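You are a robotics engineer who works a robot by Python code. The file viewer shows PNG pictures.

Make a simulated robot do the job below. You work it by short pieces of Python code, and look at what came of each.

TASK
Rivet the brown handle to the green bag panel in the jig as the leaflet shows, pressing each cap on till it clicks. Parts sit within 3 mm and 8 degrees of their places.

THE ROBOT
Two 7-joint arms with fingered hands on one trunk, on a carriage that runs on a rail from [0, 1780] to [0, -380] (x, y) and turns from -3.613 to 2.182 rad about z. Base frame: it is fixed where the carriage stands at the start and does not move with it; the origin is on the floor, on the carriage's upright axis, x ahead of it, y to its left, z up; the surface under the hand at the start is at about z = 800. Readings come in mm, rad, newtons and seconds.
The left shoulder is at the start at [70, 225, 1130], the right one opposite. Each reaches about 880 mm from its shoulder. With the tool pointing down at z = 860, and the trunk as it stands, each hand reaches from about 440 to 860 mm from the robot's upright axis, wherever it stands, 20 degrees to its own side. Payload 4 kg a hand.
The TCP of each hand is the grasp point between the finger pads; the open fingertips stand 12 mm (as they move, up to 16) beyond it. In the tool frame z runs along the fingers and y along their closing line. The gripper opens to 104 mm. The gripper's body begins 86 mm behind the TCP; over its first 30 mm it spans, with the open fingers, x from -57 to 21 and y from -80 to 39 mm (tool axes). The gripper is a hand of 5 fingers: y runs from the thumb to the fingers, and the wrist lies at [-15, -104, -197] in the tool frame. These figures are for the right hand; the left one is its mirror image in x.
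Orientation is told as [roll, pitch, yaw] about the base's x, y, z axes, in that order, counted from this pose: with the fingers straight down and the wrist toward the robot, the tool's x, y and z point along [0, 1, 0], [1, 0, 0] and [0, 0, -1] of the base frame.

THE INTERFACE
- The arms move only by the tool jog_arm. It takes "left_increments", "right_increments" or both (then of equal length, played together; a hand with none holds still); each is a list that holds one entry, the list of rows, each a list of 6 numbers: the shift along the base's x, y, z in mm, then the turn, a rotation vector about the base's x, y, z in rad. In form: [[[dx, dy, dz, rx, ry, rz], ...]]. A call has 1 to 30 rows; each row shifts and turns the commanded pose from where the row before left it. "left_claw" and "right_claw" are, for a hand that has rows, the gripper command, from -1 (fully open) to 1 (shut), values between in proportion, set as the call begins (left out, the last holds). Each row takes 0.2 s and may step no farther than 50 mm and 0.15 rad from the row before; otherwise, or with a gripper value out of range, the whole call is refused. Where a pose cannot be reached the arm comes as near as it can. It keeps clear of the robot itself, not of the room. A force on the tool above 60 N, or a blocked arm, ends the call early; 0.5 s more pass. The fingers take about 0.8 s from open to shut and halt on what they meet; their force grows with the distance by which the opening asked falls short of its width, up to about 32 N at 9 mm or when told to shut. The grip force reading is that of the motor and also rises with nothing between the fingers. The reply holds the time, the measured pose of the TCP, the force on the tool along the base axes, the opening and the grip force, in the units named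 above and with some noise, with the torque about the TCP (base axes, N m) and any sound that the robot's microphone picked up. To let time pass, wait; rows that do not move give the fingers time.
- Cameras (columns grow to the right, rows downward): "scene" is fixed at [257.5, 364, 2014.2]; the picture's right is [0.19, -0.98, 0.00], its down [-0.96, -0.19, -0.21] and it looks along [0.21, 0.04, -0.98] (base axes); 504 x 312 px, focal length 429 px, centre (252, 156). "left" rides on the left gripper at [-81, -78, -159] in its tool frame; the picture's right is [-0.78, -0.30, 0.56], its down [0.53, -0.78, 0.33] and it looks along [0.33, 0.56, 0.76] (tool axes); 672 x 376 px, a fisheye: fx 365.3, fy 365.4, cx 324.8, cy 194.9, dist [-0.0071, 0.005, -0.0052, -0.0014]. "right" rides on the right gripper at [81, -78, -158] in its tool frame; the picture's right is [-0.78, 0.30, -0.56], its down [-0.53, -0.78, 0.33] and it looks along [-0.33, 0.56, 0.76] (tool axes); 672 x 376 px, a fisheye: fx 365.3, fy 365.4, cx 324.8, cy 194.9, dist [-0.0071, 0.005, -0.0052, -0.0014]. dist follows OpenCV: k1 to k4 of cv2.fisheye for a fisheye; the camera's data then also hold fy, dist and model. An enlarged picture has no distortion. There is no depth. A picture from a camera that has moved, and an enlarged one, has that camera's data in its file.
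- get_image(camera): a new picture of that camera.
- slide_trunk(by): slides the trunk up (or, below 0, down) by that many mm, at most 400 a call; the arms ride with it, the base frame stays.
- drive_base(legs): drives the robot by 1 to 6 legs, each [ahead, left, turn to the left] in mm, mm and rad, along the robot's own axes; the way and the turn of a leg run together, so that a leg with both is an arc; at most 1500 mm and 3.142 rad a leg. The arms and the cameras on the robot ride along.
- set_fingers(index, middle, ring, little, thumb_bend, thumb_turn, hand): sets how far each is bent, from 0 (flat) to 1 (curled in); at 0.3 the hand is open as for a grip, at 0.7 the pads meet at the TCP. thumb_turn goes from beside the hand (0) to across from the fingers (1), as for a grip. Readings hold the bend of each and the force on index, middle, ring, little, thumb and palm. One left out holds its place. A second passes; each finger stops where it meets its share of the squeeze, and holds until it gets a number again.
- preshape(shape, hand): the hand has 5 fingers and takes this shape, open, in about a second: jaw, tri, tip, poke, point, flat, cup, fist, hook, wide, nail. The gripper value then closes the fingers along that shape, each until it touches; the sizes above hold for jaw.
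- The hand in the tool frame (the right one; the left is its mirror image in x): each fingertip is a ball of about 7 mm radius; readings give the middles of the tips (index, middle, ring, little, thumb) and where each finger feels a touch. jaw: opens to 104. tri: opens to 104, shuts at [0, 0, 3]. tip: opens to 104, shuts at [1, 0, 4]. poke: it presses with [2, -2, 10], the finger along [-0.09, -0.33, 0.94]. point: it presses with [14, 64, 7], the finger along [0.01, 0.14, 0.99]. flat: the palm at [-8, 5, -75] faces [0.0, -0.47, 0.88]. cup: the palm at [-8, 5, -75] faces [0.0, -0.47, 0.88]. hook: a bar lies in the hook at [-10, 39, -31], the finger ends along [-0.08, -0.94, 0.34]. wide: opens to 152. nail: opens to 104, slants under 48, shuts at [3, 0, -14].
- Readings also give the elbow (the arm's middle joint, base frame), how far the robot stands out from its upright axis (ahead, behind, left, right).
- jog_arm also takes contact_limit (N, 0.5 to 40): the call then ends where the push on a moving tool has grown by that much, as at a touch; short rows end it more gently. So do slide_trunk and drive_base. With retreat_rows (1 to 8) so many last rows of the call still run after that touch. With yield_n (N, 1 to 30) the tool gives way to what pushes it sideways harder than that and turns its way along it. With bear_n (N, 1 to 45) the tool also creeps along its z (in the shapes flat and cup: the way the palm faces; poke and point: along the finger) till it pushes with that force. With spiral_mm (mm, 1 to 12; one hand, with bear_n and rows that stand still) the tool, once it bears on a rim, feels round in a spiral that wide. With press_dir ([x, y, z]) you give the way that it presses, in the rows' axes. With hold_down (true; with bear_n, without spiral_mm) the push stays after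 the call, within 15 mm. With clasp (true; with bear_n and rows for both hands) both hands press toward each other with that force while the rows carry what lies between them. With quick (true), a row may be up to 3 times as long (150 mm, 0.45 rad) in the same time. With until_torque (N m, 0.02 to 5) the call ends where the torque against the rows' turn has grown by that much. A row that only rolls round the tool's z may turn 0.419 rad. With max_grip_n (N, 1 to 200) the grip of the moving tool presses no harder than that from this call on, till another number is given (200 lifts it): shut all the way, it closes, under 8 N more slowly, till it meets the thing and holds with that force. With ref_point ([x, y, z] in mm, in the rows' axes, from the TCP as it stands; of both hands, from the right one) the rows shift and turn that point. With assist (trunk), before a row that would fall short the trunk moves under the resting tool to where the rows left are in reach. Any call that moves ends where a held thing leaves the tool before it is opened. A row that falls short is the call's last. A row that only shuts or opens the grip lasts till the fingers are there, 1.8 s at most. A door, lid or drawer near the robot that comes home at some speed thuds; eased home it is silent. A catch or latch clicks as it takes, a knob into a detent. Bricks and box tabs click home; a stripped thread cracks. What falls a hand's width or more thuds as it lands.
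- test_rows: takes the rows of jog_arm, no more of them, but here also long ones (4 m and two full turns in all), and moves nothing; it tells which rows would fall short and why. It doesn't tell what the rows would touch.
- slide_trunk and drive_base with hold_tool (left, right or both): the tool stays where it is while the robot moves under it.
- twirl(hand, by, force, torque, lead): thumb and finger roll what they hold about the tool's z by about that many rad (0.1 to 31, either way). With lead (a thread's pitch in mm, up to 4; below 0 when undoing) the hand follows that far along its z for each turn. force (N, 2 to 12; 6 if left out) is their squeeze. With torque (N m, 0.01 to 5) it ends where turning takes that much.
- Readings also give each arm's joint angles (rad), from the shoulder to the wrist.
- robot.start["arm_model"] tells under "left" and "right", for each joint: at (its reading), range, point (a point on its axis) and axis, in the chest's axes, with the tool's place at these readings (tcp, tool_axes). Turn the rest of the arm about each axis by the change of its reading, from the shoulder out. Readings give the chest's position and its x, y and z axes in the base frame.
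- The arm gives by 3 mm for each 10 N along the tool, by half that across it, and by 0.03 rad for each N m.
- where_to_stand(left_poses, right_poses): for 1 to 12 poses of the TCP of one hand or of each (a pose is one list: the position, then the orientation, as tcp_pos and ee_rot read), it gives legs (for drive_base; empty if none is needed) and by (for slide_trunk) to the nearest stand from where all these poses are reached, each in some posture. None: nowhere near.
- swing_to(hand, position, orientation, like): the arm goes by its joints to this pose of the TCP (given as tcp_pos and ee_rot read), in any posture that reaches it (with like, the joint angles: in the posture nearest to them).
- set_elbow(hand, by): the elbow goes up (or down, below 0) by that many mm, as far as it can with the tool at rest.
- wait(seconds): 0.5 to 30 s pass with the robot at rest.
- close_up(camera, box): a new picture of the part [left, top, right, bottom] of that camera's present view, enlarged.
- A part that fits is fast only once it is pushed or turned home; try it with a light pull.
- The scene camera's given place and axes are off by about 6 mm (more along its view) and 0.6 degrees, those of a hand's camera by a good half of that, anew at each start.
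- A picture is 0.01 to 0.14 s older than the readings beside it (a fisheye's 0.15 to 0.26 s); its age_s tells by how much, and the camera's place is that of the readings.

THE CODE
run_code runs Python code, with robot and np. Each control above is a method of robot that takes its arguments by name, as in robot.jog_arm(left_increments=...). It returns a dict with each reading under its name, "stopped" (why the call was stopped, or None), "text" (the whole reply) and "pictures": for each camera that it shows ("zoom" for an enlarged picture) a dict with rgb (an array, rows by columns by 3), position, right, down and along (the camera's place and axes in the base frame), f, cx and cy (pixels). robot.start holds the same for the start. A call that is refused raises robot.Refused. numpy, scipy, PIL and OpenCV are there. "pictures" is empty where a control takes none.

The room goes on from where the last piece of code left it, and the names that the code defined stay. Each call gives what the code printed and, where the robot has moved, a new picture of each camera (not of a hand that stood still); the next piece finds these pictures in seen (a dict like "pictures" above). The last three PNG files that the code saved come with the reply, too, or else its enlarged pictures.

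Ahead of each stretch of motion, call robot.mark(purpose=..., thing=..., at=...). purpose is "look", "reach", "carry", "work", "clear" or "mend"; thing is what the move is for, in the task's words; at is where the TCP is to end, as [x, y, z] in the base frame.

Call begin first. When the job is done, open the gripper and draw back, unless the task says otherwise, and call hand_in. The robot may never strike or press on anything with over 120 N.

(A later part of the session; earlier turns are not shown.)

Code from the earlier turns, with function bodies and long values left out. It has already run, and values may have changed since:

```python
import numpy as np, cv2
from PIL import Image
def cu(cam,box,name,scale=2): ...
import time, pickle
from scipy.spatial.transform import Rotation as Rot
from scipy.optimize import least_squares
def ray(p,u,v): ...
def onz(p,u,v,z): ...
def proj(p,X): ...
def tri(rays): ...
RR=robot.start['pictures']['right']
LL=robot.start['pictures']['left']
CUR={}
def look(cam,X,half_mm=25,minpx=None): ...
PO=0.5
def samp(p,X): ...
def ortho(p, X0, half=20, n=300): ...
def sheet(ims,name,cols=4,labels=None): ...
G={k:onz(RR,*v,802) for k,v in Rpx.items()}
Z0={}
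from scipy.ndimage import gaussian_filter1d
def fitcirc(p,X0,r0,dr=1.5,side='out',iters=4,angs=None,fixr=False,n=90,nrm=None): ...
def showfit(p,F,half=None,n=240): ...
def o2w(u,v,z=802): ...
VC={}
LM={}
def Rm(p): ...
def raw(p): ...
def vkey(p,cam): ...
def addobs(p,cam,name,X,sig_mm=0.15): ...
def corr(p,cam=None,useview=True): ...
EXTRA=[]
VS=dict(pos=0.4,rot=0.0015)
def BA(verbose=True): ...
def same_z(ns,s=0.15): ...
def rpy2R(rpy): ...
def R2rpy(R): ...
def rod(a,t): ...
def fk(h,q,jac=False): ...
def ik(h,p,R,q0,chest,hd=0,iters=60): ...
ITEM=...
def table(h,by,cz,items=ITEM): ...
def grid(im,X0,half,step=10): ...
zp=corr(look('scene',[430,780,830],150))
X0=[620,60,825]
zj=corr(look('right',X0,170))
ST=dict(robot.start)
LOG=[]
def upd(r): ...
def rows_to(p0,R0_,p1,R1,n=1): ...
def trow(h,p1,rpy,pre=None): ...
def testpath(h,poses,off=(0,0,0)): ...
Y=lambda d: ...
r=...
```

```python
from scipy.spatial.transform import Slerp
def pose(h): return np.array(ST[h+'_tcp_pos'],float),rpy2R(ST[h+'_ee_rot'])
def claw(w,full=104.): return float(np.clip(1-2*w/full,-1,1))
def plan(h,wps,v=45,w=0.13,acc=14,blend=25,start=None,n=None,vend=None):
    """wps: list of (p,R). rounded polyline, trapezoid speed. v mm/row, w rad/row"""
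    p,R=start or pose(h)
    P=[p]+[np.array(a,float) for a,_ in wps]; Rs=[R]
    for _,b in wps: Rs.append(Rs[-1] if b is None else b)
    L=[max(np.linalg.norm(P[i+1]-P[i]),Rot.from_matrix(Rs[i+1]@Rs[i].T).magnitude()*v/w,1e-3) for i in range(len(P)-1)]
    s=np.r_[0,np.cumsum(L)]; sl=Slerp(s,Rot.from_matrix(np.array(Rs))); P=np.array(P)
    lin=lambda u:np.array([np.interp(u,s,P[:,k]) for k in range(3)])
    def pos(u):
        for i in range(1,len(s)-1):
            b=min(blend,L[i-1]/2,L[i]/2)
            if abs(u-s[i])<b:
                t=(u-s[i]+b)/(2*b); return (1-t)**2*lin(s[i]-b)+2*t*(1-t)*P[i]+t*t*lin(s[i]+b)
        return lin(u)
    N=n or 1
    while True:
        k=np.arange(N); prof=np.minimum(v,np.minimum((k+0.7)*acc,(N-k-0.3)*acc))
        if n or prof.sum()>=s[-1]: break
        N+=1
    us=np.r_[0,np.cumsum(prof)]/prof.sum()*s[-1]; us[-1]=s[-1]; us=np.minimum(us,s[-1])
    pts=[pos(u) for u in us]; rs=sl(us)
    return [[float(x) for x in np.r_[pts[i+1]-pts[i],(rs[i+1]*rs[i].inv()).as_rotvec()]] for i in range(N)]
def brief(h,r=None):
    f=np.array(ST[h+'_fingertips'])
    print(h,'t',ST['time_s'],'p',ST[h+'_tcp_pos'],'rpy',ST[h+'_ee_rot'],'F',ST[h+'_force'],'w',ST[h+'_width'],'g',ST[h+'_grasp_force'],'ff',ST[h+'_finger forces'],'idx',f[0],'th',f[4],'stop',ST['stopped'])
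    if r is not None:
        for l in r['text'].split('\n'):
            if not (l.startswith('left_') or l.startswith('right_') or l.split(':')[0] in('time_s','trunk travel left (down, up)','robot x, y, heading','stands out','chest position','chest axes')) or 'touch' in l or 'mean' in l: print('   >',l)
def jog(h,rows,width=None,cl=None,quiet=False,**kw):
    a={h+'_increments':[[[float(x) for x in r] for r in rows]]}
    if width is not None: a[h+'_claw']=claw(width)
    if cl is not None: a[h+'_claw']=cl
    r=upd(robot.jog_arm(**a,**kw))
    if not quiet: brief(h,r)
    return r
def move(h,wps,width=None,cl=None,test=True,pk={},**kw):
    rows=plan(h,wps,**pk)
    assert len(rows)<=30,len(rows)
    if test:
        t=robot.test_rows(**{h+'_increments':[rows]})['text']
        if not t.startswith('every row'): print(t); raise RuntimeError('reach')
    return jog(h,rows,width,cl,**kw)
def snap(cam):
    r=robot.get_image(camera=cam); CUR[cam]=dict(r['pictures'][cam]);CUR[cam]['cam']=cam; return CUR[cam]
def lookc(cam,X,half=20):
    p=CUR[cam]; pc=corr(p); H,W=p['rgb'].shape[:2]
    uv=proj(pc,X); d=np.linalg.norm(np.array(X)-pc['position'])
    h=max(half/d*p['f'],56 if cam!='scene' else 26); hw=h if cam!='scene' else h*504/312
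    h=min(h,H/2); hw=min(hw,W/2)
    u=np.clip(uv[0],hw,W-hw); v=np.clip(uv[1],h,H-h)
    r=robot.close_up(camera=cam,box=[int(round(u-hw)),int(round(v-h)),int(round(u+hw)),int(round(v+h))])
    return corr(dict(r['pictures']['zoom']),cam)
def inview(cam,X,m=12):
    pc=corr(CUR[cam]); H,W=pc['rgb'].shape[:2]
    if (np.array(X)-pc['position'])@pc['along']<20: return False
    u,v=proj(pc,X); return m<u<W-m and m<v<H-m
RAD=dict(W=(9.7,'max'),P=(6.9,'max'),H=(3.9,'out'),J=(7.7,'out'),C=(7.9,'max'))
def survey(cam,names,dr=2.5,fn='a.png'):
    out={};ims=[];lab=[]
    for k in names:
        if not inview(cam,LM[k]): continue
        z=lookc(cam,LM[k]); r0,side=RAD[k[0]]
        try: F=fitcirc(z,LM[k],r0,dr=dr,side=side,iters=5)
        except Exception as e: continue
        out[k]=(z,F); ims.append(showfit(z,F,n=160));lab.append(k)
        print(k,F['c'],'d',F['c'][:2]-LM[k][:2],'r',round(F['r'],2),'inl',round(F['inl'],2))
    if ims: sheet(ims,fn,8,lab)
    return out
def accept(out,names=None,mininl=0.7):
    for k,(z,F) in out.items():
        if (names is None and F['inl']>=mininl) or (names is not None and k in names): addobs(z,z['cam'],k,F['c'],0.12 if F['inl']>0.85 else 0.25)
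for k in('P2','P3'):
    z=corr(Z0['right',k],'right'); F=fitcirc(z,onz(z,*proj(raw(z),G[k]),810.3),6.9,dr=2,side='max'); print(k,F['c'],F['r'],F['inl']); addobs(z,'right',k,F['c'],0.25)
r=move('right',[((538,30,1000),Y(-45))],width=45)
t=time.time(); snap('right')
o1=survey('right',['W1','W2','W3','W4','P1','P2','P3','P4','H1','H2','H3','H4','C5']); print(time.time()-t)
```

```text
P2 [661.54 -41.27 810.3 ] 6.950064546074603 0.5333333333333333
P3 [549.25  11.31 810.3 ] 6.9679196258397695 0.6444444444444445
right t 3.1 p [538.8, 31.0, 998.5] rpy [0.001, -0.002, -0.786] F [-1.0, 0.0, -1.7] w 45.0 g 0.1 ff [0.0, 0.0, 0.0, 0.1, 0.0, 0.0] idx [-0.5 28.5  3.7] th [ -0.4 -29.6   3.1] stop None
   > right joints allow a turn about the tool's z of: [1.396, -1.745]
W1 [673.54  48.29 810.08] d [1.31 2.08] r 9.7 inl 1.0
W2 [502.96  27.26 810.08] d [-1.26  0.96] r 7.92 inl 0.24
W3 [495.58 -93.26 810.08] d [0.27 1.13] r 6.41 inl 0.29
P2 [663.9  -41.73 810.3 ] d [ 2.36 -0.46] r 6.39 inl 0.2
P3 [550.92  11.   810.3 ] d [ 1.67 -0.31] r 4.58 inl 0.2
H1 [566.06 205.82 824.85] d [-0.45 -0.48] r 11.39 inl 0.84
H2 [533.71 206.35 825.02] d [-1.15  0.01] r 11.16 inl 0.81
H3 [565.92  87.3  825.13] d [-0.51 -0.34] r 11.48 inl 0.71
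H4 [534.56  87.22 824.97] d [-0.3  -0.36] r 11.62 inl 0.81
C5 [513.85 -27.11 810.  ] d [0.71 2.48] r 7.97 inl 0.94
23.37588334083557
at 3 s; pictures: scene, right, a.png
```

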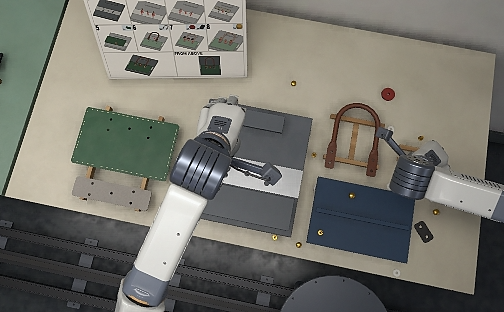

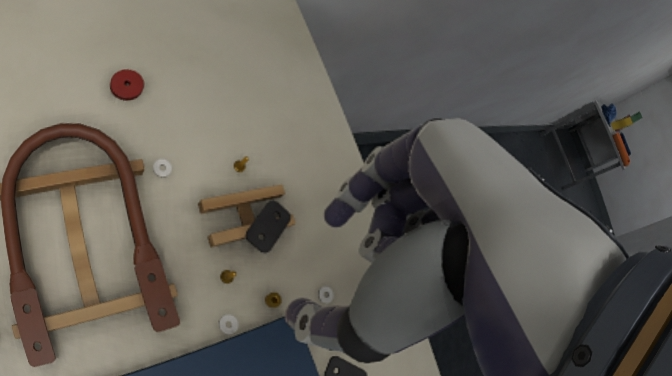

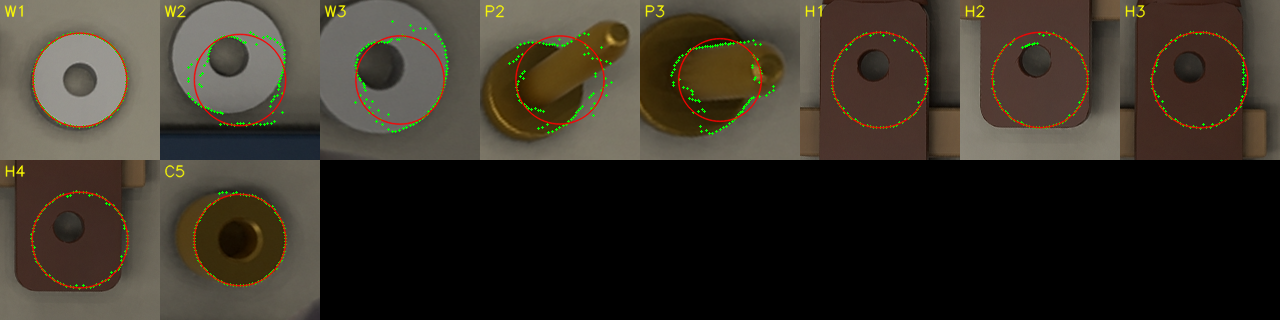

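```python
def coarse(p,X0,r0,rng=7,angs=None):
    res=0.15; half=r0+rng+2; n=int(2*half/res); res=2*half/n
    im=cv2.GaussianBlur(np.log(ortho(p,X0,half,n).astype(np.float32)+15),(0,0),2.0)
    gu=cv2.Sobel(im,cv2.CV_32F,1,0);gv=cv2.Sobel(im,cv2.CV_32F,0,1)
    th=np.linspace(0,2*np.pi,72,endpoint=False) if angs is None else np.radians(np.linspace(*angs,48))
    m=int(rng/res); c=n//2; best=None
    G_=[np.sqrt(np.maximum(0,np.linalg.norm(gu*-np.sin(t)+gv*-np.cos(t),axis=2)-np.linalg.norm(gu*np.cos(t)+gv*-np.sin(t),axis=2))) for t in th]
    for r in (r0-0.25,r0,r0+0.25):
        acc=np.zeros((2*m+1,2*m+1))
        for t,g in zip(th,G_):
            du=int(round(-np.sin(t)*r/res));dv=int(round(-np.cos(t)*r/res))
            acc+=g[c+dv-m:c+dv+m+1,c+du-m:c+du+m+1]
        if best is None or acc.max()>best[0]: best=(acc.max(),np.unravel_index(acc.argmax(),acc.shape))
    v,u=best[1]
    return np.array(X0,float)+[-(v-m)*res,-(u-m)*res,0]
def circ(z,X,r0,side='max',rng=7,dr=0.9,**kw):
    X1=coarse(z,X,r0,rng,kw.get('angs')); return fitcirc(z,X1,r0,dr=dr,side=side,iters=3,**kw)
def survey(cam,names,rng=6,fn='a.png',old=None):
    out={};ims=[];lab=[]
    for k in names:
        if not inview(cam,LM[k]): continue
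        z=corr(old[k][0]) if old and k in old else lookc(cam,LM[k]); r0,side=RAD.get(k,RAD.get(k[0]))
        F=circ(z,LM[k],r0,side,rng)
        out[k]=(z,F); ims.append(showfit(z,F,n=160));lab.append(k)
        print(k,F['c'],'d',F['c'][:2]-LM[k][:2],'r',round(F['r'],2),'inl',round(F['inl'],2))
    if ims: sheet(ims,fn,8,lab)
    return out
o1=survey('right',list(o1),old=o1)
```

```text
W1 [673.54  48.3  810.08] d [1.31 2.09] r 9.7 inl 1.0
W2 [506.98  29.26 810.08] d [2.76 2.96] r 9.74 inl 1.0
W3 [497.6  -90.32 810.08] d [2.29 4.06] r 9.75 inl 1.0
P2 [662.74 -38.38 810.3 ] d [1.2  2.89] r 6.7 inl 0.7
P3 [551.45  14.25 810.3 ] d [2.2  2.94] r 6.92 inl 0.59
H1 [569.56 207.38 824.85] d [3.06 1.08] r 3.97 inl 0.93
H2 [538.17 207.54 825.02] d [3.32 1.2 ] r 3.97 inl 0.88
H3 [568.99  89.81 825.13] d [2.55 2.17] r 3.91 inl 0.94
H4 [537.72  89.93 824.97] d [2.86 2.36] r 3.94 inl 0.89
C5 [513.85 -27.11 810.  ] d [0.72 2.48] r 7.97 inl 0.97
at 3 s; pictures: a.png
```

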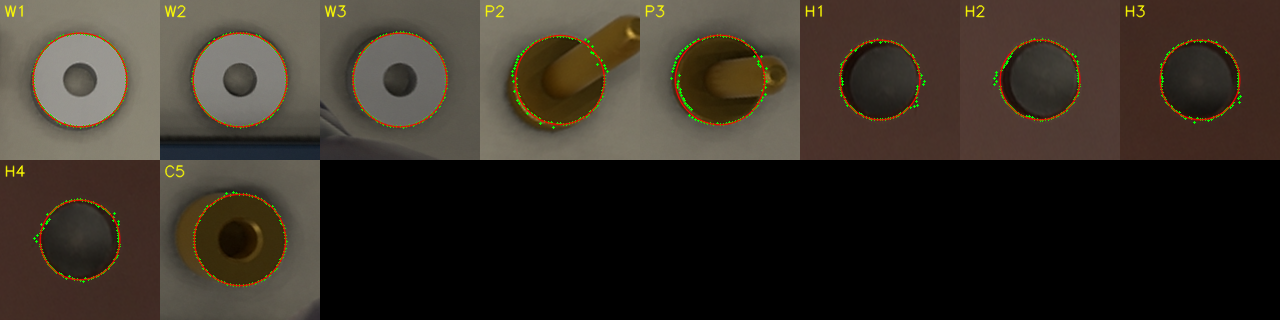

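```python
accept(o1,list(o1))
EXTRA.append(same_z(['P1','P2','P3']))
_=BA()
```

```text
cost 10.5 n 47 rms 0.03 worst [('right', 'P1', np.float64(0.14)), ('scene', 'P1', np.float64(0.14)), ('left', 'P1', np.float64(0.12)), ('right', 'P2', np.float64(0.09))]
scene [ -1.91  -1.72 -12.54] [  2.42 -10.76  -5.32] sd [3.48 3.68 4.03] [3.16 2.87 3.7 ]
left [-5.32 -0.7  -2.47] [ 6.22  2.95 -1.99] sd [2.17 1.94 2.22] [3.06 3.01 3.4 ]
right [-1.81  1.78  6.59] [ 0.14 -1.05 -3.61] sd [1.73 1.49 1.99] [2.91 2.39 3.54]
C5 [515.25 -30.52 807.55] +- [1.29 1.32 3.24] 2
H1 [570.82 206.81 815.26] +- [1.42 1.44 3.13] 4
H2 [538.59 206.85 815.41] +- [1.38 1.42 3.12] 4
H3 [570.76  85.99 815.4 ] +- [1.33 1.26 3.18] 4
H4 [538.62  85.94 815.23] +- [1.27 1.24 3.16] 4
J1 [474.86 493.44 819.11] +- [2.51 2.95 8.93] 1
J2 [442.57 493.43 819.11] +- [2.25 2.96 8.93] 1
J3 [458.75 433.18 819.11] +- [2.22 2.28 8.93] 1
J4 [474.92 372.98 819.11] +- [2.24 1.87 8.93] 1
J5 [442.74 372.97 819.12] +- [1.97 1.88 8.92] 2
P1 [555.61 253.56 800.54] +- [1.52 1.55 3.23] 3
P2 [667.53 -45.12 800.54] +- [1.69 1.47 3.23] 2
P3 [553.15   8.41 800.54] +- [1.34 1.3  3.23] 2
P4 [337.65 198.75 808.76] +- [1.41 1.52 3.24] 3
P5 [299.19 320.76 800.54] +- [1.7  1.87 3.23] 2
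W1 [678.41  43.87 800.2 ] +- [1.63 1.38 3.23] 4
W2 [507.38  23.61 800.19] +- [1.26 1.25 3.23] 4
W3 [498.28 -99.18 800.2 ] +- [1.38 1.42 3.23] 2
W4 [272.8  -26.83 800.2 ] +- [1.47 1.63 3.23] 1
at 3 s; pictures: none, as the robot has not moved
```

```python
r=move('right',[((553,8.5,862),Y(-80))],width=24)
snap('right')
o2=survey('right',['W1','W2','W3','W4','P1','P2','P3','P4','H1','H2','H3','H4','C5'])
```

```text
right t 5.3 p [555.3, 7.9, 861.5] rpy [-0.003, -0.001, -1.401] F [0.5, -0.3, 0.5] w 24.0 g 0.0 ff [0.1, 0.0, 0.0, 0.1, 0.0, 0.0] idx [-0.5 18.   4.2] th [ -0.3 -19.8   3.3] stop None
   > right joints allow a turn about the tool's z of: [3.84, -2.443]
W1 [678.97  43.54 800.2 ] d [ 0.56 -0.33] r 10.14 inl 1.0
W2 [505.32  22.35 800.19] d [-2.06 -1.27] r 10.16 inl 0.8
W3 [492.16 -93.65 800.2 ] d [-6.11  5.53] r 9.6 inl 0.43
P2 [668.26 -46.81 800.54] d [ 0.72 -1.7 ] r 6.98 inl 0.81
P3 [551.74   6.85 800.54] d [-1.4  -1.55] r 6.97 inl 0.71
C5 [513.42 -32.58 807.55] d [-1.83 -2.06] r 8.15 inl 0.93
at 5 s; pictures: scene, right, a.png
```

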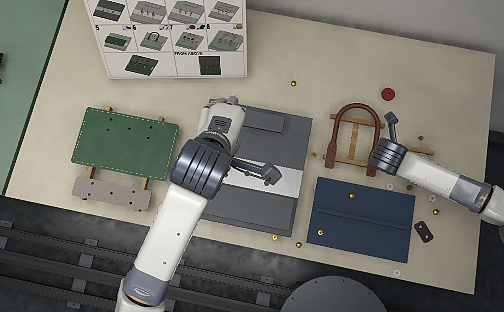

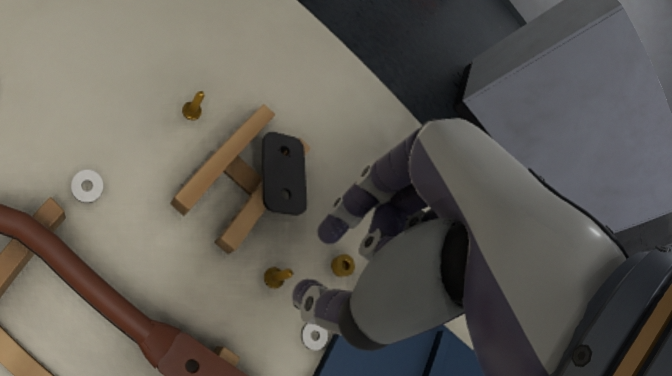

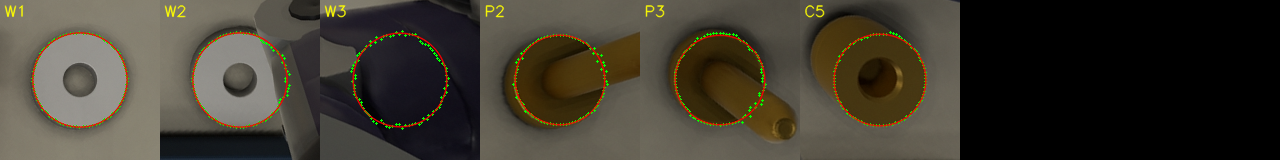

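```python
accept(o2,['W1','W2','P2','P3','C5'])
_=BA()
def tipsW(h):
    p,R=pose(h); return p+np.array(ST[h+'_fingertips'])@R.T
def draw_ball(im,z,C,r,col=(0,255,0),sc=1):
    d=C-z['position'];D=np.linalg.norm(d);d/=D
    e1=np.cross(d,[0,0,1.]);e1/=np.linalg.norm(e1);e2=np.cross(d,e1)
    t=np.linspace(0,2*np.pi,60); P=C+(np.cos(t)[:,None]*e1+np.sin(t)[:,None]*e2)*r*D/np.sqrt(D*D-r*r)
    cv2.polylines(im,[np.round((proj(z,P)*sc-0.5)*16).astype(np.int32)],True,col,1,cv2.LINE_AA,4)
def draw_pts(im,z,P,col=(255,0,0),sc=1,closed=True):
    cv2.polylines(im,[np.round((proj(z,np.array(P))*sc-0.5)*16).astype(np.int32)],closed,col,1,cv2.LINE_AA,4)
def ring(C,r,n=(0,0,1)):
    n=np.array(n,float);n/=np.linalg.norm(n);e1=np.cross([0,1,0] if abs(n[1])<.9 else [1,0,0],n);e1/=np.linalg.norm(e1);e2=np.cross(n,e1)
    t=np.linspace(0,2*np.pi,60); return np.array(C)+(np.cos(t)[:,None]*e1+np.sin(t)[:,None]*e2)*r
def up(z,sc=1.5): return cv2.resize(z['rgb'],None,fx=sc,fy=sc,interpolation=cv2.INTER_CUBIC)
p,R=pose('right'); zt=lookc('right',p,38); ZT1=(zt,dict(ST))
im=up(zt)
for C in tipsW('right')[[0,4]]: draw_ball(im,zt,C,7,sc=1.5)
Image.fromarray(im).save('a.png')
z=corr(o2['P3'][0]); im=up(z)
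draw_pts(im,z,ring(LM['P3'],7),sc=1.5)
for hh in(15,20,25): draw_pts(im,z,ring(LM['P3']+[0,0,hh],3),(0,255,0),sc=1.5)
Image.fromarray(im).save('b.png')
```

```text
cost 17.5 n 52 rms 0.04 worst [('right', 'P3', np.float64(0.2)), ('scene', 'P1', np.float64(0.14)), ('left', 'P1', np.float64(0.13)), ('right', 'W2', np.float64(0.13))]
scene [ 1.2  -1.42 -5.13] [  2.86 -10.38  -5.81] sd [3.32 3.52 3.25] [2.91 2.73 3.65]
left [-3.16 -2.84 -2.25] [ 6.28  3.37 -2.77] sd [1.98 1.75 2.19] [2.95 2.91 3.34]
right [-0.52  1.71  6.45] [ 0.36 -0.9  -2.9 ] sd [1.59 1.26 1.92] [2.74 2.22 3.41]
C5 [515.25 -29.58 813.1 ] +- [0.75 0.83 2.64] 3
H1 [570.22 205.26 820.3 ] +- [1.   0.97 2.67] 4
H2 [538.31 205.29 820.44] +- [0.98 0.96 2.67] 4
H3 [570.18  85.67 820.62] +- [0.79 0.85 2.68] 4
H4 [538.36  85.6  820.42] +- [0.76 0.84 2.68] 4
J1 [475.1  489.06 823.72] +- [2.33 2.4  8.68] 1
J2 [443.12 489.03 823.72] +- [2.06 2.42 8.68] 1
J3 [459.18 429.38 823.72] +- [2.04 1.68 8.68] 1
J4 [475.24 369.76 823.72] +- [2.06 1.28 8.68] 1
J5 [443.36 369.73 823.72] +- [1.76 1.29 8.68] 2
P1 [555.06 251.57 806.07] +- [1.13 1.06 2.67] 3
P2 [666.03 -44.05 806.06] +- [1.   0.99 2.67] 3
P3 [552.7    8.83 806.09] +- [0.77 0.85 2.67] 3
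P4 [339.36 197.21 813.99] +- [0.99 1.15 2.77] 3
P5 [301.26 317.98 806.06] +- [1.35 1.42 2.67] 2
W1 [676.74  44.05 805.68] +- [0.96 0.97 2.68] 5
W2 [507.45  23.93 805.68] +- [0.72 0.82 2.68] 5
W3 [498.49 -97.59 805.67] +- [0.86 0.91 2.68] 2
W4 [275.28 -26.05 805.68] +- [0.91 1.32 2.68] 1
at 5 s; pictures: a.png, b.png
```

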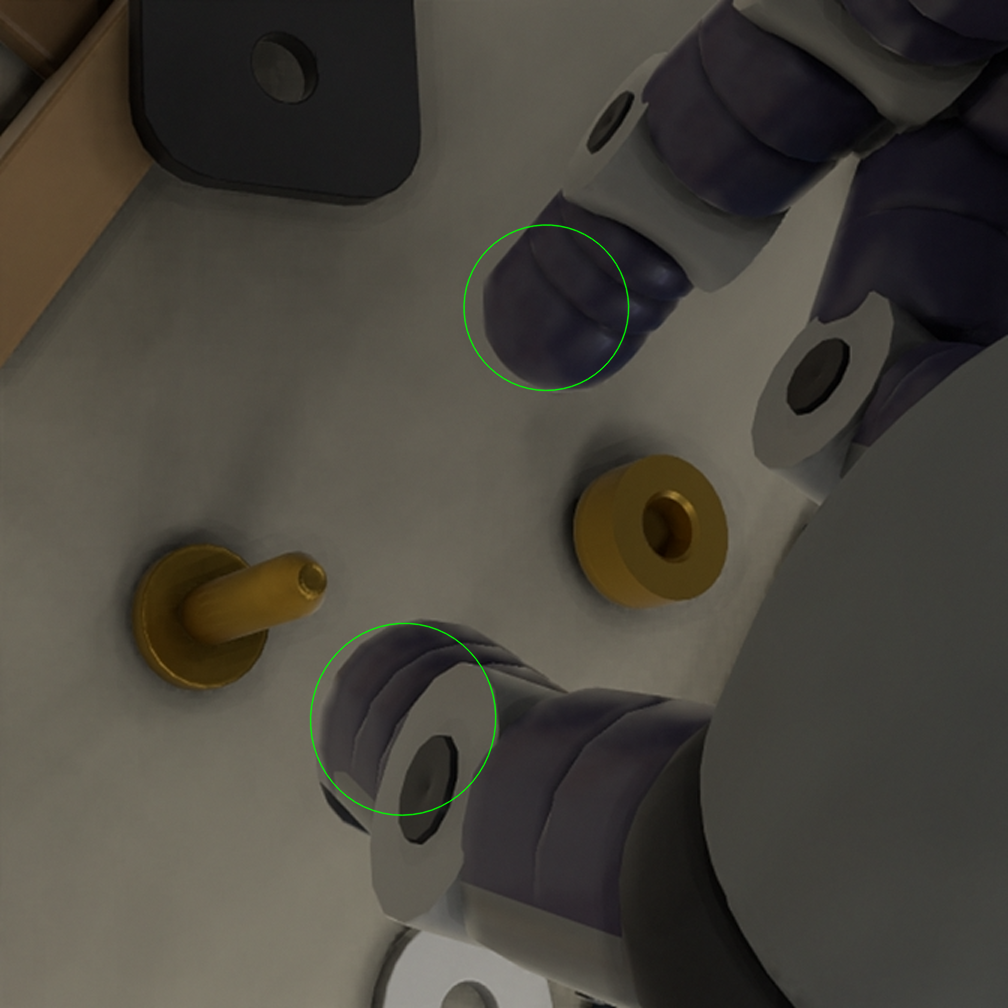

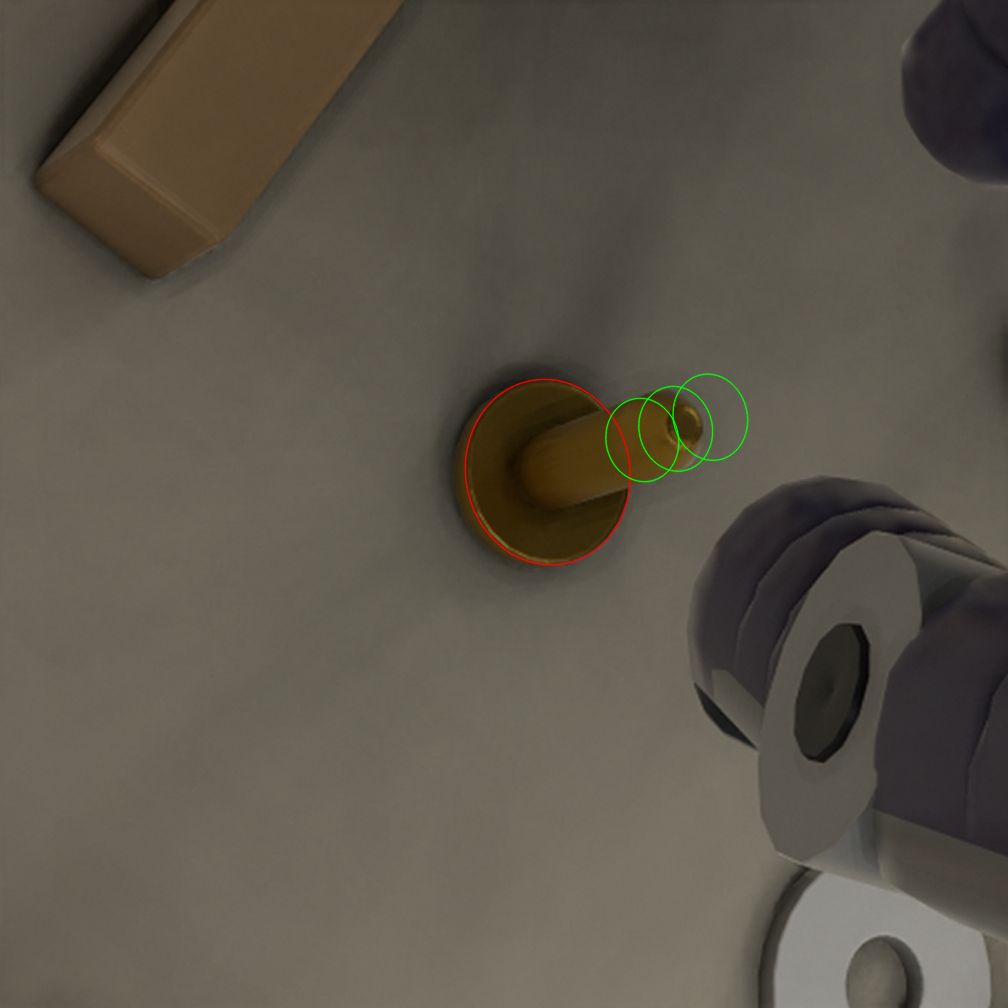

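```python
def fitball(z,C,angs,r0=7,fixr=False,dr=2.0):
    # angles in picture: 0 = right, 90 = down
    d=C-z['position'];D=np.linalg.norm(d);d/=D
    e1=z['right']-d*(d@z['right']);e1/=np.linalg.norm(e1);e2=np.cross(d,e1)
    c=C.copy();r=r0; th=np.radians(np.linspace(*angs,50))
    for it in range(3):
        rs=np.linspace(r-dr,r+dr,81); X=c+(np.cos(th)[:,None,None]*e1+np.sin(th)[:,None,None]*e2)*rs[None,:,None]
        im=samp(z,X).astype(float); f_=im[...,2]/(im[...,1]+1)*60-im.mean(2)*0.5
        g=-np.gradient(gaussian_filter1d(f_,2,axis=1,mode='nearest'),axis=1)
        re=rs[g.argmax(1)]; pts=np.c_[np.cos(th)*re,np.sin(th)*re]
        s=least_squares(lambda q:np.hypot(pts[:,0]-q[0],pts[:,1]-q[1])-(r0 if fixr else q[2]),[0,0,r],loss='cauchy',f_scale=0.15)
        P3=c+pts[:,:1]*e1+pts[:,1:]*e2; c=c+s.x[0]*e1+s.x[1]*e2; r=r0 if fixr else s.x[2]
    return c,r,P3
zt=corr(ZT1[0]);im=up(zt);p,R=pose('right')
for C,an in zip(tipsW('right')[[0,4]],[(50,200),(165,290)]):
    for fx in(False,True):
        c,r_,P3=fitball(zt,C,an,fixr=fx); print((c-p)@R,r_)
        draw_ball(im,zt,c,r_,(0,255,0) if fx else (255,0,0),sc=1.5)
Image.fromarray(im).save('a.png')
print('cam in tool',(zt['position']-p)@R)
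```

```text
[-1.71 18.38  3.37] 6.9228889770469975
[-1.7  18.46  3.33] 7
[ -2.17 -19.98   2.44] 8.070602607000524
[ -1.29 -19.21   2.59] 7
cam in tool [  77.44  -76.97 -153.03]
at 5 s; pictures: a.png
```

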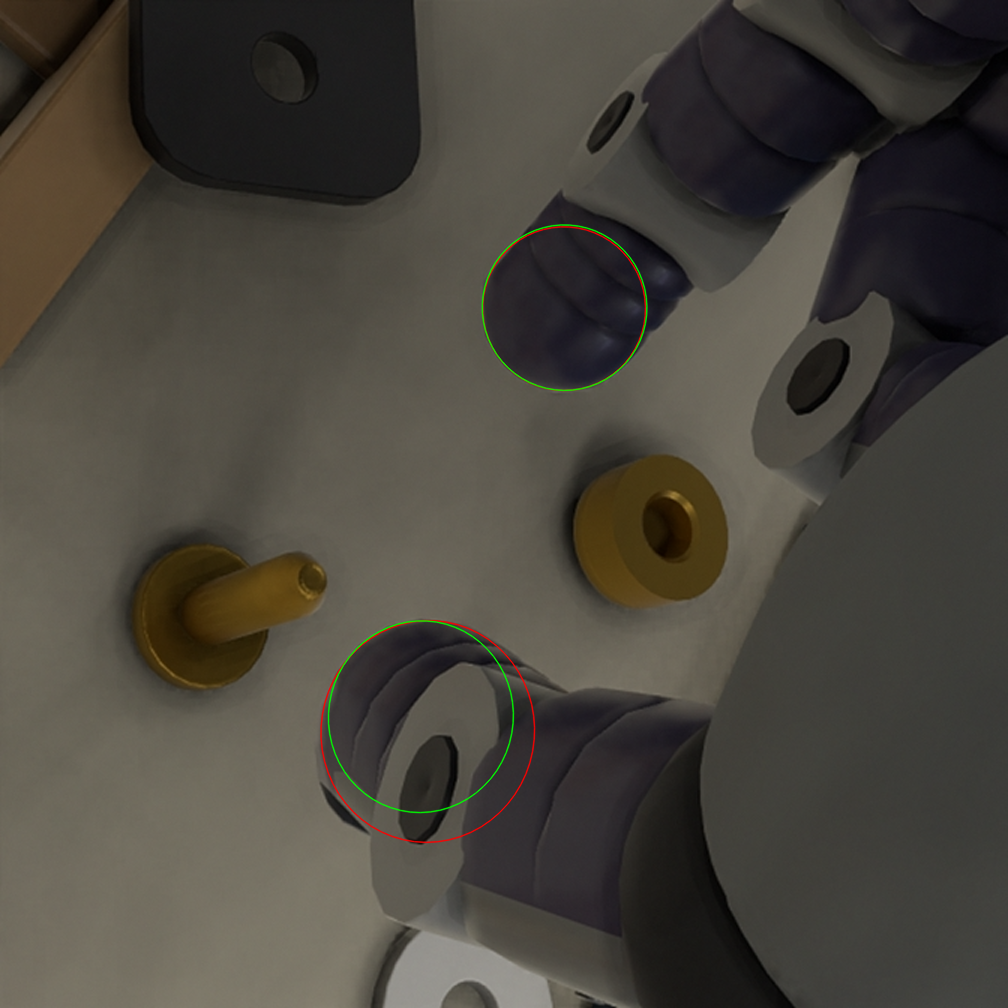

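```python
NOM={}
def nominal(h,pic,st):
    p=np.array(st[h+'_tcp_pos']);R=rpy2R(st[h+'_ee_rot']); q=raw(pic)
    return (np.array(q['position'])-p)@R, R.T@Rm(q)
print(nominal('right',RR,robot.start)); print(nominal('right',ZT1[0],ZT1[1])); print(nominal('left',LL,robot.start))
NOM['right']=nominal('right',ZT1[0],ZT1[1]); NOM['left']=nominal('left',LL,robot.start)
def tipobs(h,z,c,T,sig=0.5):
    v=Rm(z).T@(c-z['position']);v/=np.linalg.norm(v); T=np.array(T,float)
    e1=np.cross(v,[0,1,0.]);e1/=np.linalg.norm(e1);e2=np.cross(v,e1)
    def f(L,C):
        t,Rn=NOM[h]; cc=C[h]; w=(Rn@Rot.from_rotvec(cc[3:]).as_matrix()).T@(T-t-Rn@cc[:3])
        return np.array([w@e1,w@e2])/sig
    EXTRA.append(f)
zt=corr(ZT1[0])
c,_,_=fitball(zt,tipsW('right')[0],(50,200),7,True); tipobs('right',zt,c,[0.1,18.6,3.9])
c,_,_=fitball(zt,tipsW('right')[4],(165,290),8,True); tipobs('right',zt,c,[0,-19.9,3.2])
VS['pos']=0.7;VS['rot']=0.002
_=BA()
print({k[1:4]:v*[1,1,1,1e3,1e3,1e3] for k,v in VC.items()})
```

```text
(array([  83.25,  -77.23, -157.1 ]), array([[-0.78, -0.53, -0.34],
       [ 0.29, -0.78,  0.56],
       [-0.56,  0.33,  0.76]]))
(array([  80.18,  -79.15, -159.32]), array([[-0.78, -0.54, -0.33],
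       [ 0.3 , -0.78,  0.56],
       [-0.56,  0.33,  0.76]]))
(array([ -81.52,  -78.62, -158.08]), array([[-0.78,  0.53,  0.34],
       [-0.29, -0.78,  0.56],
       [ 0.56,  0.33,  0.76]]))
cost 12.9 n 52 rms 0.04 worst [('right', 'P3', np.float64(0.18)), ('scene', 'P1', np.float64(0.13)), ('left', 'P1', np.float64(0.12)), ('right', 'P3', np.float64(0.1))]
scene [-0.79 -1.71 -4.18] [ 3.16 -9.44 -6.01] sd [3.28 3.44 3.63] [2.96 2.7  3.63]
left [-3.1  -1.99 -0.51] [ 6.57  2.89 -2.99] sd [1.99 1.57 1.82] [3.11 3.06 3.44]
right [-2.64  1.46  7.36] [ 0.88 -0.4  -2.78] sd [0.54 0.63 1.47] [2.78 2.37 3.39]
C5 [516.28 -29.23 810.77] +- [0.7  0.97 1.59] 3
H1 [571.28 206.05 818.18] +- [0.95 1.   1.63] 4
H2 [539.32 206.07 818.3 ] +- [0.93 0.98 1.61] 4
H3 [571.27  86.27 818.45] +- [0.73 0.91 1.63] 4
H4 [539.4   86.21 818.25] +- [0.7  0.89 1.61] 4
J1 [475.96 490.13 821.81] +- [2.36 2.5  8.57] 1
J2 [443.96 490.09 821.81] +- [2.07 2.52 8.57] 1
J3 [460.03 430.4  821.81] +- [2.04 1.78 8.57] 1
J4 [476.11 370.75 821.81] +- [2.06 1.33 8.57] 1
J5 [444.2  370.72 821.81] +- [1.77 1.35 8.57] 2
P1 [556.13 252.37 803.78] +- [1.1  1.08 1.61] 3
P2 [667.37 -43.74 803.77] +- [0.94 1.14 1.62] 3
P3 [553.81   9.27 803.79] +- [0.7  0.95 1.61] 3
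P4 [340.15 197.94 811.51] +- [1.07 1.19 1.63] 3
P5 [301.99 318.9  803.77] +- [1.42 1.46 1.62] 2
W1 [678.06  44.55 803.46] +- [0.92 1.04 1.61] 5
W2 [508.47  24.42 803.44] +- [0.68 0.92 1.6 ] 5
W3 [499.51 -97.36 803.46] +- [0.83 1.11 1.61] 2
W4 [275.97 -25.62 803.46] +- [1.08 1.42 1.61] 1
{(np.float64(377.9), np.float64(367.8), np.float64(1373.9)): array([ 0.09,  0.05,  0.11, -0.65, -0.51, -0.26]), (np.float64(439.1), np.float64(140.9), np.float64(1283.7)): array([ 0.31, -0.32, -0.67, -0.94, -0.22, -1.11]), (np.float64(540.4), np.float64(145.3), np.float64(1156.0)): array([-0.21, -0.03,  1.28, -0.74,  0.17,  3.  ]), (np.float64(621.4), np.float64(99.7), np.float64(1020.5)): array([-0.2 ,  0.29, -0.76,  1.02, -0.46, -2.  ])}
at 5 s; pictures: none, as the robot has not moved
```

```python
views=[(RR,robot.start),(raw(o1['W1'][0]),LOG[1]),(raw(ZT1[0]),LOG[2])]
for pic,st in views:
    p,R,P=fk('right',st['right_joint angles']); p=p+[0,0,st['chest position'][2]]
    t,Rn=nominal('right',pic,st)
    print('read',st['right_tcp_pos'],np.array(st['right_ee_rot'])*1000,'| fk',p,R2rpy(R)*1000,'| chest',st['chest position'],st['robot x, y, heading'])
    print('    cam in read-tool',t,'cam in fk-tool',(pic['position']-p)@R, 'rot read',Rot.from_matrix(Rn@NOM['right'][1].T).as_rotvec()*1000,'rot fk',Rot.from_matrix(R.T@Rm(pic)@NOM['right'][1].T).as_rotvec()*1000)
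```

```text
read [516.5, 57.8, 1126.6] [0. 0. 2.] | fk [ 517.54   58.3  1125.54] [-1.33 -0.73  0.53] | chest [1.3, 0.5, 1130.0] [1.5, 1.7, -0.001]
    cam in read-tool [  83.25  -77.23 -157.1 ] cam in fk-tool [  82.43  -78.28 -158.33] rot read [-2.34  0.63  4.63] rot fk [-1.61  1.96  3.17]
read [538.8, 31.0, 998.5] [   1.   -2. -786.] | fk [539.08  30.93 997.58] [   1.78   -4.07 -785.81] | chest [-0.6, 0.5, 1128.5] [1.5, 1.7, -0.001]
    cam in read-tool [  82.06  -79.43 -157.58] cam in fk-tool [  82.06  -79.33 -158.6 ] rot read [-3.2  -0.74  1.52] rot fk [-1.13 -1.52  1.71]
read [555.3, 7.9, 861.5] [   -3.    -1. -1401.] | fk [554.32   8.45 861.25] [   -3.52    -0.44 -1398.91] | chest [-0.6, 0.3, 1128.8] [1.5, 1.7, -0.001]
    cam in read-tool [  80.18  -79.15 -159.32] cam in fk-tool [  81.14  -78.36 -159.57] rot read [0. 0. 0.] rot fk [-0.55  0.52  2.09]
at 5 s; pictures: none, as the robot has not moved
```

```python
Rs=[nominal('right',pic,st)[1] for pic,st in views]
Rn=Rot.from_matrix(np.array(Rs)).mean().as_matrix(); print(Rn.round(4).tolist())
NOM['right']=(np.array([81.2,-78.3,-158.2]),Rn)
Mx=np.diag([-1,1,1.]); Rl=Mx@Rn@np.diag([-1,1,1.]); print(Rl, NOM['left'][1])
NOM['left']=(np.array([-81.2,-78.3,-158.2]),Rl)
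VS['pos']=0.6;VS['rot']=0.0015
_=BA(['P3','W1','W2','J3','H1'])
print({k[1:4]:v*[1,1,1,1e3,1e3,1e3] for k,v in VC.items()})
def tool(h,pic=None):
    q=raw(pic or CUR[h]); t,Rn=NOM[h]; R=Rm(q)@Rn.T; p=np.array(q['position'])-R@t
    k=(h,)+tuple(np.round(np.r_[q['position'],q['along'],q['right']],4))
    if k in VC:
        c=np.array(q['position']); dR=Rot.from_rotvec(VC[k][3:]).as_matrix(); p=c+VC[k][:3]+dR@(p-c); R=dR@R
    return p,R
p,R=tool('right'); print(p,R2rpy(R)*1000,'cam in tool',(corr(CUR['right'])['position']-p)@R)
```

```text
[[-0.7759, -0.5346, -0.3348], [0.2952, -0.7768, 0.5562], [-0.5575, 0.3328, 0.7606]]
[[-0.78  0.53  0.33]
 [-0.3  -0.78  0.56]
 [ 0.56  0.33  0.76]] [[-0.78  0.53  0.34]
 [-0.29 -0.78  0.56]
 [ 0.56  0.33  0.76]]
cost 14.2 n 52 rms 0.04 worst [('right', 'P3', np.float64(0.18)), ('scene', 'P1', np.float64(0.13)), ('left', 'P1', np.float64(0.13)), ('right', 'P2', np.float64(0.11))]
scene [ 0.51 -1.08 -4.39] [  3.09 -10.39  -5.75] sd [3.25 3.38 3.41] [2.89 2.66 3.58]
left [-2.87 -2.02 -1.32] [ 6.52  2.98 -2.69] sd [1.9  1.52 1.76] [2.92 2.87 3.29]
right [-1.72  2.35  6.99] [ 0.86 -0.77 -2.46] sd [0.52 0.6  1.4 ] [2.65 2.19 3.3 ]
H1 [570.32 205.89 818.98] +- [0.89 0.91 1.49] 4
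J3 [459.25 430.11 822.43] +- [2.01 1.65 8.52] 1
P3 [552.81   9.34 804.64] +- [0.63 0.84 1.47] 3
W1 [676.94  44.56 804.25] +- [0.83 0.95 1.46] 5
W2 [507.53  24.46 804.25] +- [0.6  0.81 1.45] 5
{(np.float64(377.9), np.float64(367.8), np.float64(1373.9)): array([ 0.05,  0.02,  0.1 , -0.36, -0.27, -0.16]), (np.float64(439.1), np.float64(140.9), np.float64(1283.7)): array([ 0.18,  0.  , -0.69, -0.02, -0.07, -0.95]), (np.float64(540.4), np.float64(145.3), np.float64(1156.0)): array([-0.02,  0.03,  1.24, -0.67,  0.21,  2.82]), (np.float64(621.4), np.float64(99.7), np.float64(1020.5)): array([-0.21, -0.05, -0.67,  0.38, -0.36, -1.69])}
[553.99   8.84 861.74] [   -2.54     1.17 -1400.64] cam in tool [  78.94  -76.74 -151.14]
at 5 s; pictures: none, as the robot has not moved
```

```python
def rel(h,wps,**kw):
    """waypoints in the camera-based frame; rows computed from the camera-based tool pose"""
    pk=dict(kw.pop('pk',{})); pk['start']=tool(h)
    r=move(h,wps,pk=pk,**kw); snap(h); p,R=tool(h); print('  cam-tool',p,R2rpy(R)*1000)
    return r
r=rel('right',[((552.8,9.3,819.8),Y(-80))],width=15,pk=dict(v=20,acc=7))
def view(h,half=30,fn='a.png',X=None,rings=(),balls=True,sc=1.5):
    p,R=tool(h); z=lookc(h,p+R@[0,0,8] if X is None else X,half); im=up(z,sc)
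    if balls:
        f=np.array(ST[h+'_fingertips'])
        draw_ball(im,z,p+R@f[0],7,sc=sc);draw_ball(im,z,p+R@f[4],8,sc=sc)
    for rg in rings: draw_pts(im,z,ring(*rg),sc=sc)
    Image.fromarray(im).save(fn); return z
z=view('right',rings=[(LM['P3'],7)])
F=circ(z,LM['P3'],7); print(F['c'],F['r'],F['inl'])
```

```text
right t 6.6 p [551.9, 8.5, 821.3] rpy [0.005, -0.003, -1.391] F [-1.0, -0.3, 0.3] w 14.5 g 0.1 ff [0.0, 0.1, 0.0, 0.0, 0.1, 0.0] idx [-0.2 13.6  3.4] th [ -0.3 -15.5   3.4] stop None
   > right joints allow a turn about the tool's z of: [3.665, -2.269]
  cam-tool [551.91   8.56 822.56] [    2.81     0.15 -1388.16]
[553.62   8.78 804.64] 7.4095135526162625 0.5888888888888889
at 7 s; pictures: scene, right, a.png
```

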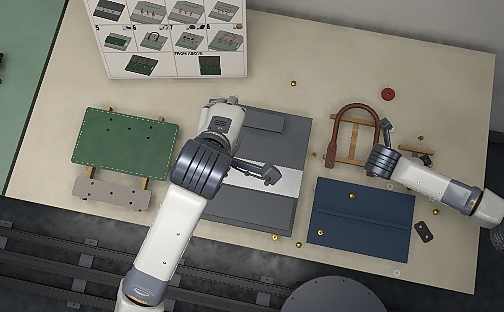

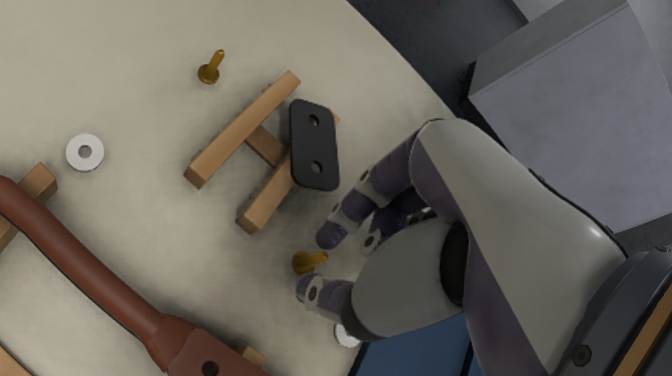

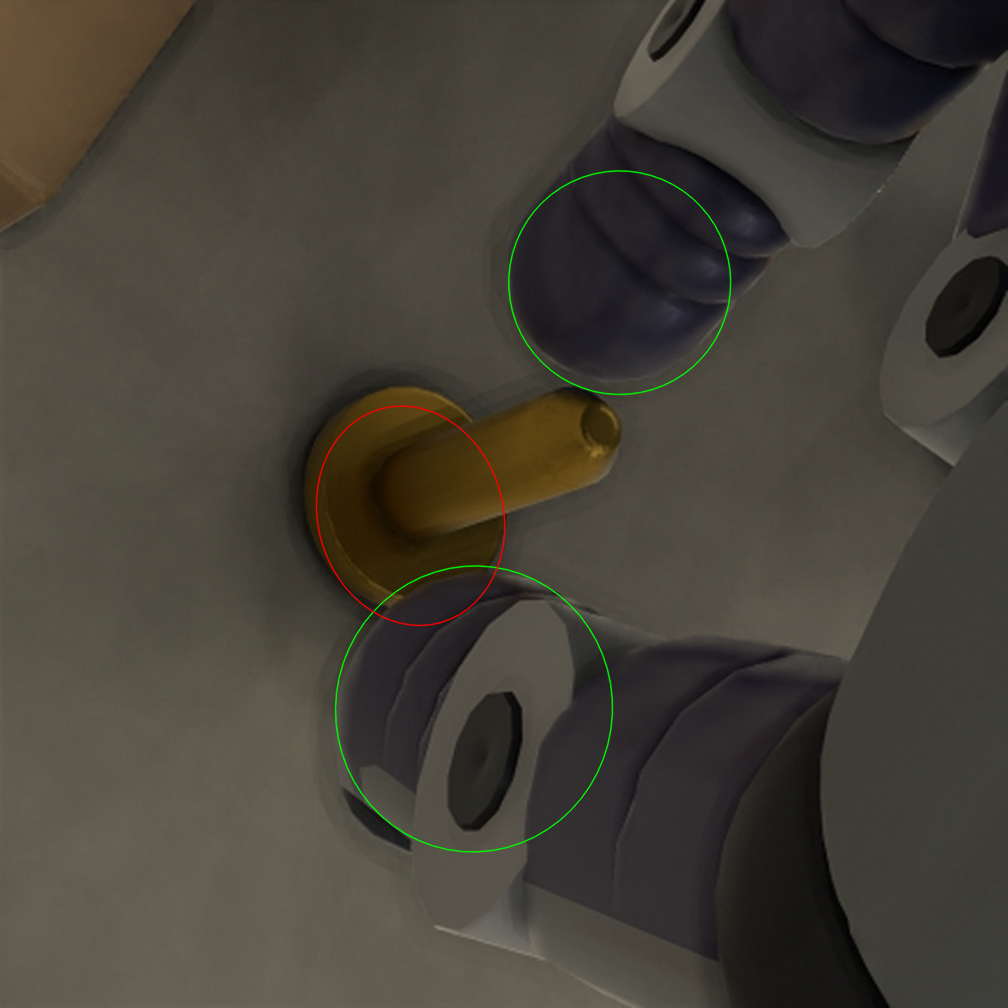

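```python
from scipy.spatial import ConvexHull
from matplotlib.path import Path as MPath
```

```text
Traceback (most recent call last):
  File "code26", line 3, in <module>
    from matplotlib.path import Path as MPath
ModuleNotFoundError: No module named 'matplotlib'
at 7 s; pictures: none, as the robot has not moved
```

```python
from scipy.spatial import ConvexHull
def revo(pieces,n=72):
    t=np.linspace(0,2*np.pi,n,endpoint=False)
    return [np.concatenate([np.c_[r*np.cos(t),r*np.sin(t),np.full(n,z)] for r,z in pc]) for pc in pieces]
def gold(im):
    im=im.astype(np.float32); return (im[...,0]-im[...,2])/(im[...,0]+im[...,2]+8)
def silh(z,model,p,R,step=5):
    hs=[];out=[]
    for M in model:
        uv=proj(z,p+M@R.T); h=ConvexHull(uv).vertices; hs.append((M[h],uv[h]))
    for i,(M,uv) in enumerate(hs):
        d=np.roll(uv,-1,0)-uv; L=np.linalg.norm(d,axis=1); s=np.r_[0,np.cumsum(L)]
        ss=np.arange(0,s[-1],step); k=np.searchsorted(s,ss,'right')-1; f=((ss-s[k])/L[k])[:,None]
        P=M[k]*(1-f)+np.roll(M,-1,0)[k]*f; N=np.c_[d[k,1],-d[k,0]]/L[k,None]; U=proj(z,p+P@R.T)
        keep=np.ones(len(P),bool)
        for j,(_,uv2) in enumerate(hs):
            if j!=i:
                c=uv2.astype(np.float32); keep&=np.array([cv2.pointPolygonTest(c,(float(u[0]),float(u[1])),True)<-3 for u in U])
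        out.append((P[keep],N[keep]))
    return np.concatenate([o[0] for o in out]),np.concatenate([o[1] for o in out])
def fitsil(z,model,p,R=None,feat=gold,dof='xy',rng=2.5,thr=0.08,iters=7,mask=None,prior=None):
    """dof letters: x y z shifts, a b c turns about base x y z. feat: higher inside"""
    p=np.array(p,float);R=np.eye(3) if R is None else R; F=cv2.GaussianBlur(feat(z['rgb']).astype(np.float32),(0,0),1.0)
    idx=['xyzabc'.index(c) for c in dof]; ppm=z['f']/((p-z['position'])@z['along'])
    for it in range(iters):
        w=max(rng*0.6**it,0.5)*ppm; P,N=silh(z,model,p,R); U=proj(z,p+P@R.T)
        ts=np.linspace(-w,w,int(4*w)+5); Q=(U[:,None]+N[:,None]*ts[None,:,None]-PO).astype(np.float32)
        v=cv2.remap(F,Q[...,0],Q[...,1],cv2.INTER_LINEAR,borderMode=cv2.BORDER_REPLICATE)
        g=-np.gradient(v,ts,axis=1)*5; k=g.argmax(1); ok=(g.max(1)>thr)&(k>0)&(k<len(ts)-1)
        T=U+N*ts[k][:,None]
        if mask is not None: ok&=mask(T)
        def ap(q):
            d=np.zeros(6);d[idx]=q; return p+d[:3],Rot.from_rotvec(d[3:]).as_matrix()@R
        def f(q):
            pp,RR_=ap(q); return ((proj(z,pp+P[ok]@RR_.T)-T[ok])*N[ok]).sum(1)/ppm
        s=least_squares(f,np.zeros(len(idx)),loss='cauchy',f_scale=max(0.1,0.25*w/ppm),x_scale=np.array([1,1,1,.05,.05,.05])[idx])
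        p,R=ap(s.x)
    res=np.abs(s.fun)
    return dict(p=p,R=R,T=T[ok],inl=float((res<0.15).sum()/len(P)),med=float(np.median(res)),model=model,tilt=np.degrees(R[:2,2]))
def showsil(z,F,sc=1.5,crop=None,out=None):
    im=up(z,sc); P,N=silh(z,F['model'],F['p'],F['R'],2); U=proj(z,F['p']+P@F['R'].T)*sc
    for u in F['T']*sc: cv2.circle(im,(int(u[0]),int(u[1])),2,(0,255,0),-1)
    for u in U: cv2.circle(im,(int(u[0]),int(u[1])),1,(255,0,0),-1)
    if crop:
        c=(U.min(0)+U.max(0))/2; s=int((U.max(0)-U.min(0)).max()/2*crop)
        im=cv2.copyMakeBorder(im,s,s,s,s,cv2.BORDER_CONSTANT)[int(c[1]):int(c[1])+2*s,int(c[0]):int(c[0])+2*s]
        im=cv2.resize(im,(out or 500,out or 500),interpolation=cv2.INTER_AREA)
    return im
def postmodel(rf=7,tf=2,rs=3,H=21,hc=3,rt=1.4): return revo([[(rf,-tf),(rf,0)],[(rs,0),(rs,H-hc),(rt,H)]])
POST=postmodel()
zP=z
ims=[]
for zz in (zP,corr(o2['P3'][0]),corr(o2['P2'][0])):
    F=fitsil(zz,POST,LM['P3'] if len(ims)<2 else LM['P2']); print(F['p'],F['inl'],F['med']); ims.append(showsil(zz,F,2,1.3,600))
sheet(ims,'a.png',3)
o3=survey('right',['W1','P2','H3'],fn='b.png')
```

```text
[553.3    8.02 804.64] 0.6956521739130435 0.08319106497344078
[552.83   9.27 804.64] 0.717391304347826 0.08237718314988207
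[666.13 -43.45 804.61] 0.6436781609195402 0.11100071506619547
W1 [677.38  44.51 804.25] d [ 0.44 -0.05] r 9.95 inl 1.0
P2 [667.66 -44.17 804.61] d [ 1.43 -0.57] r 6.87 inl 0.91
at 7 s; pictures: a.png, b.png
```

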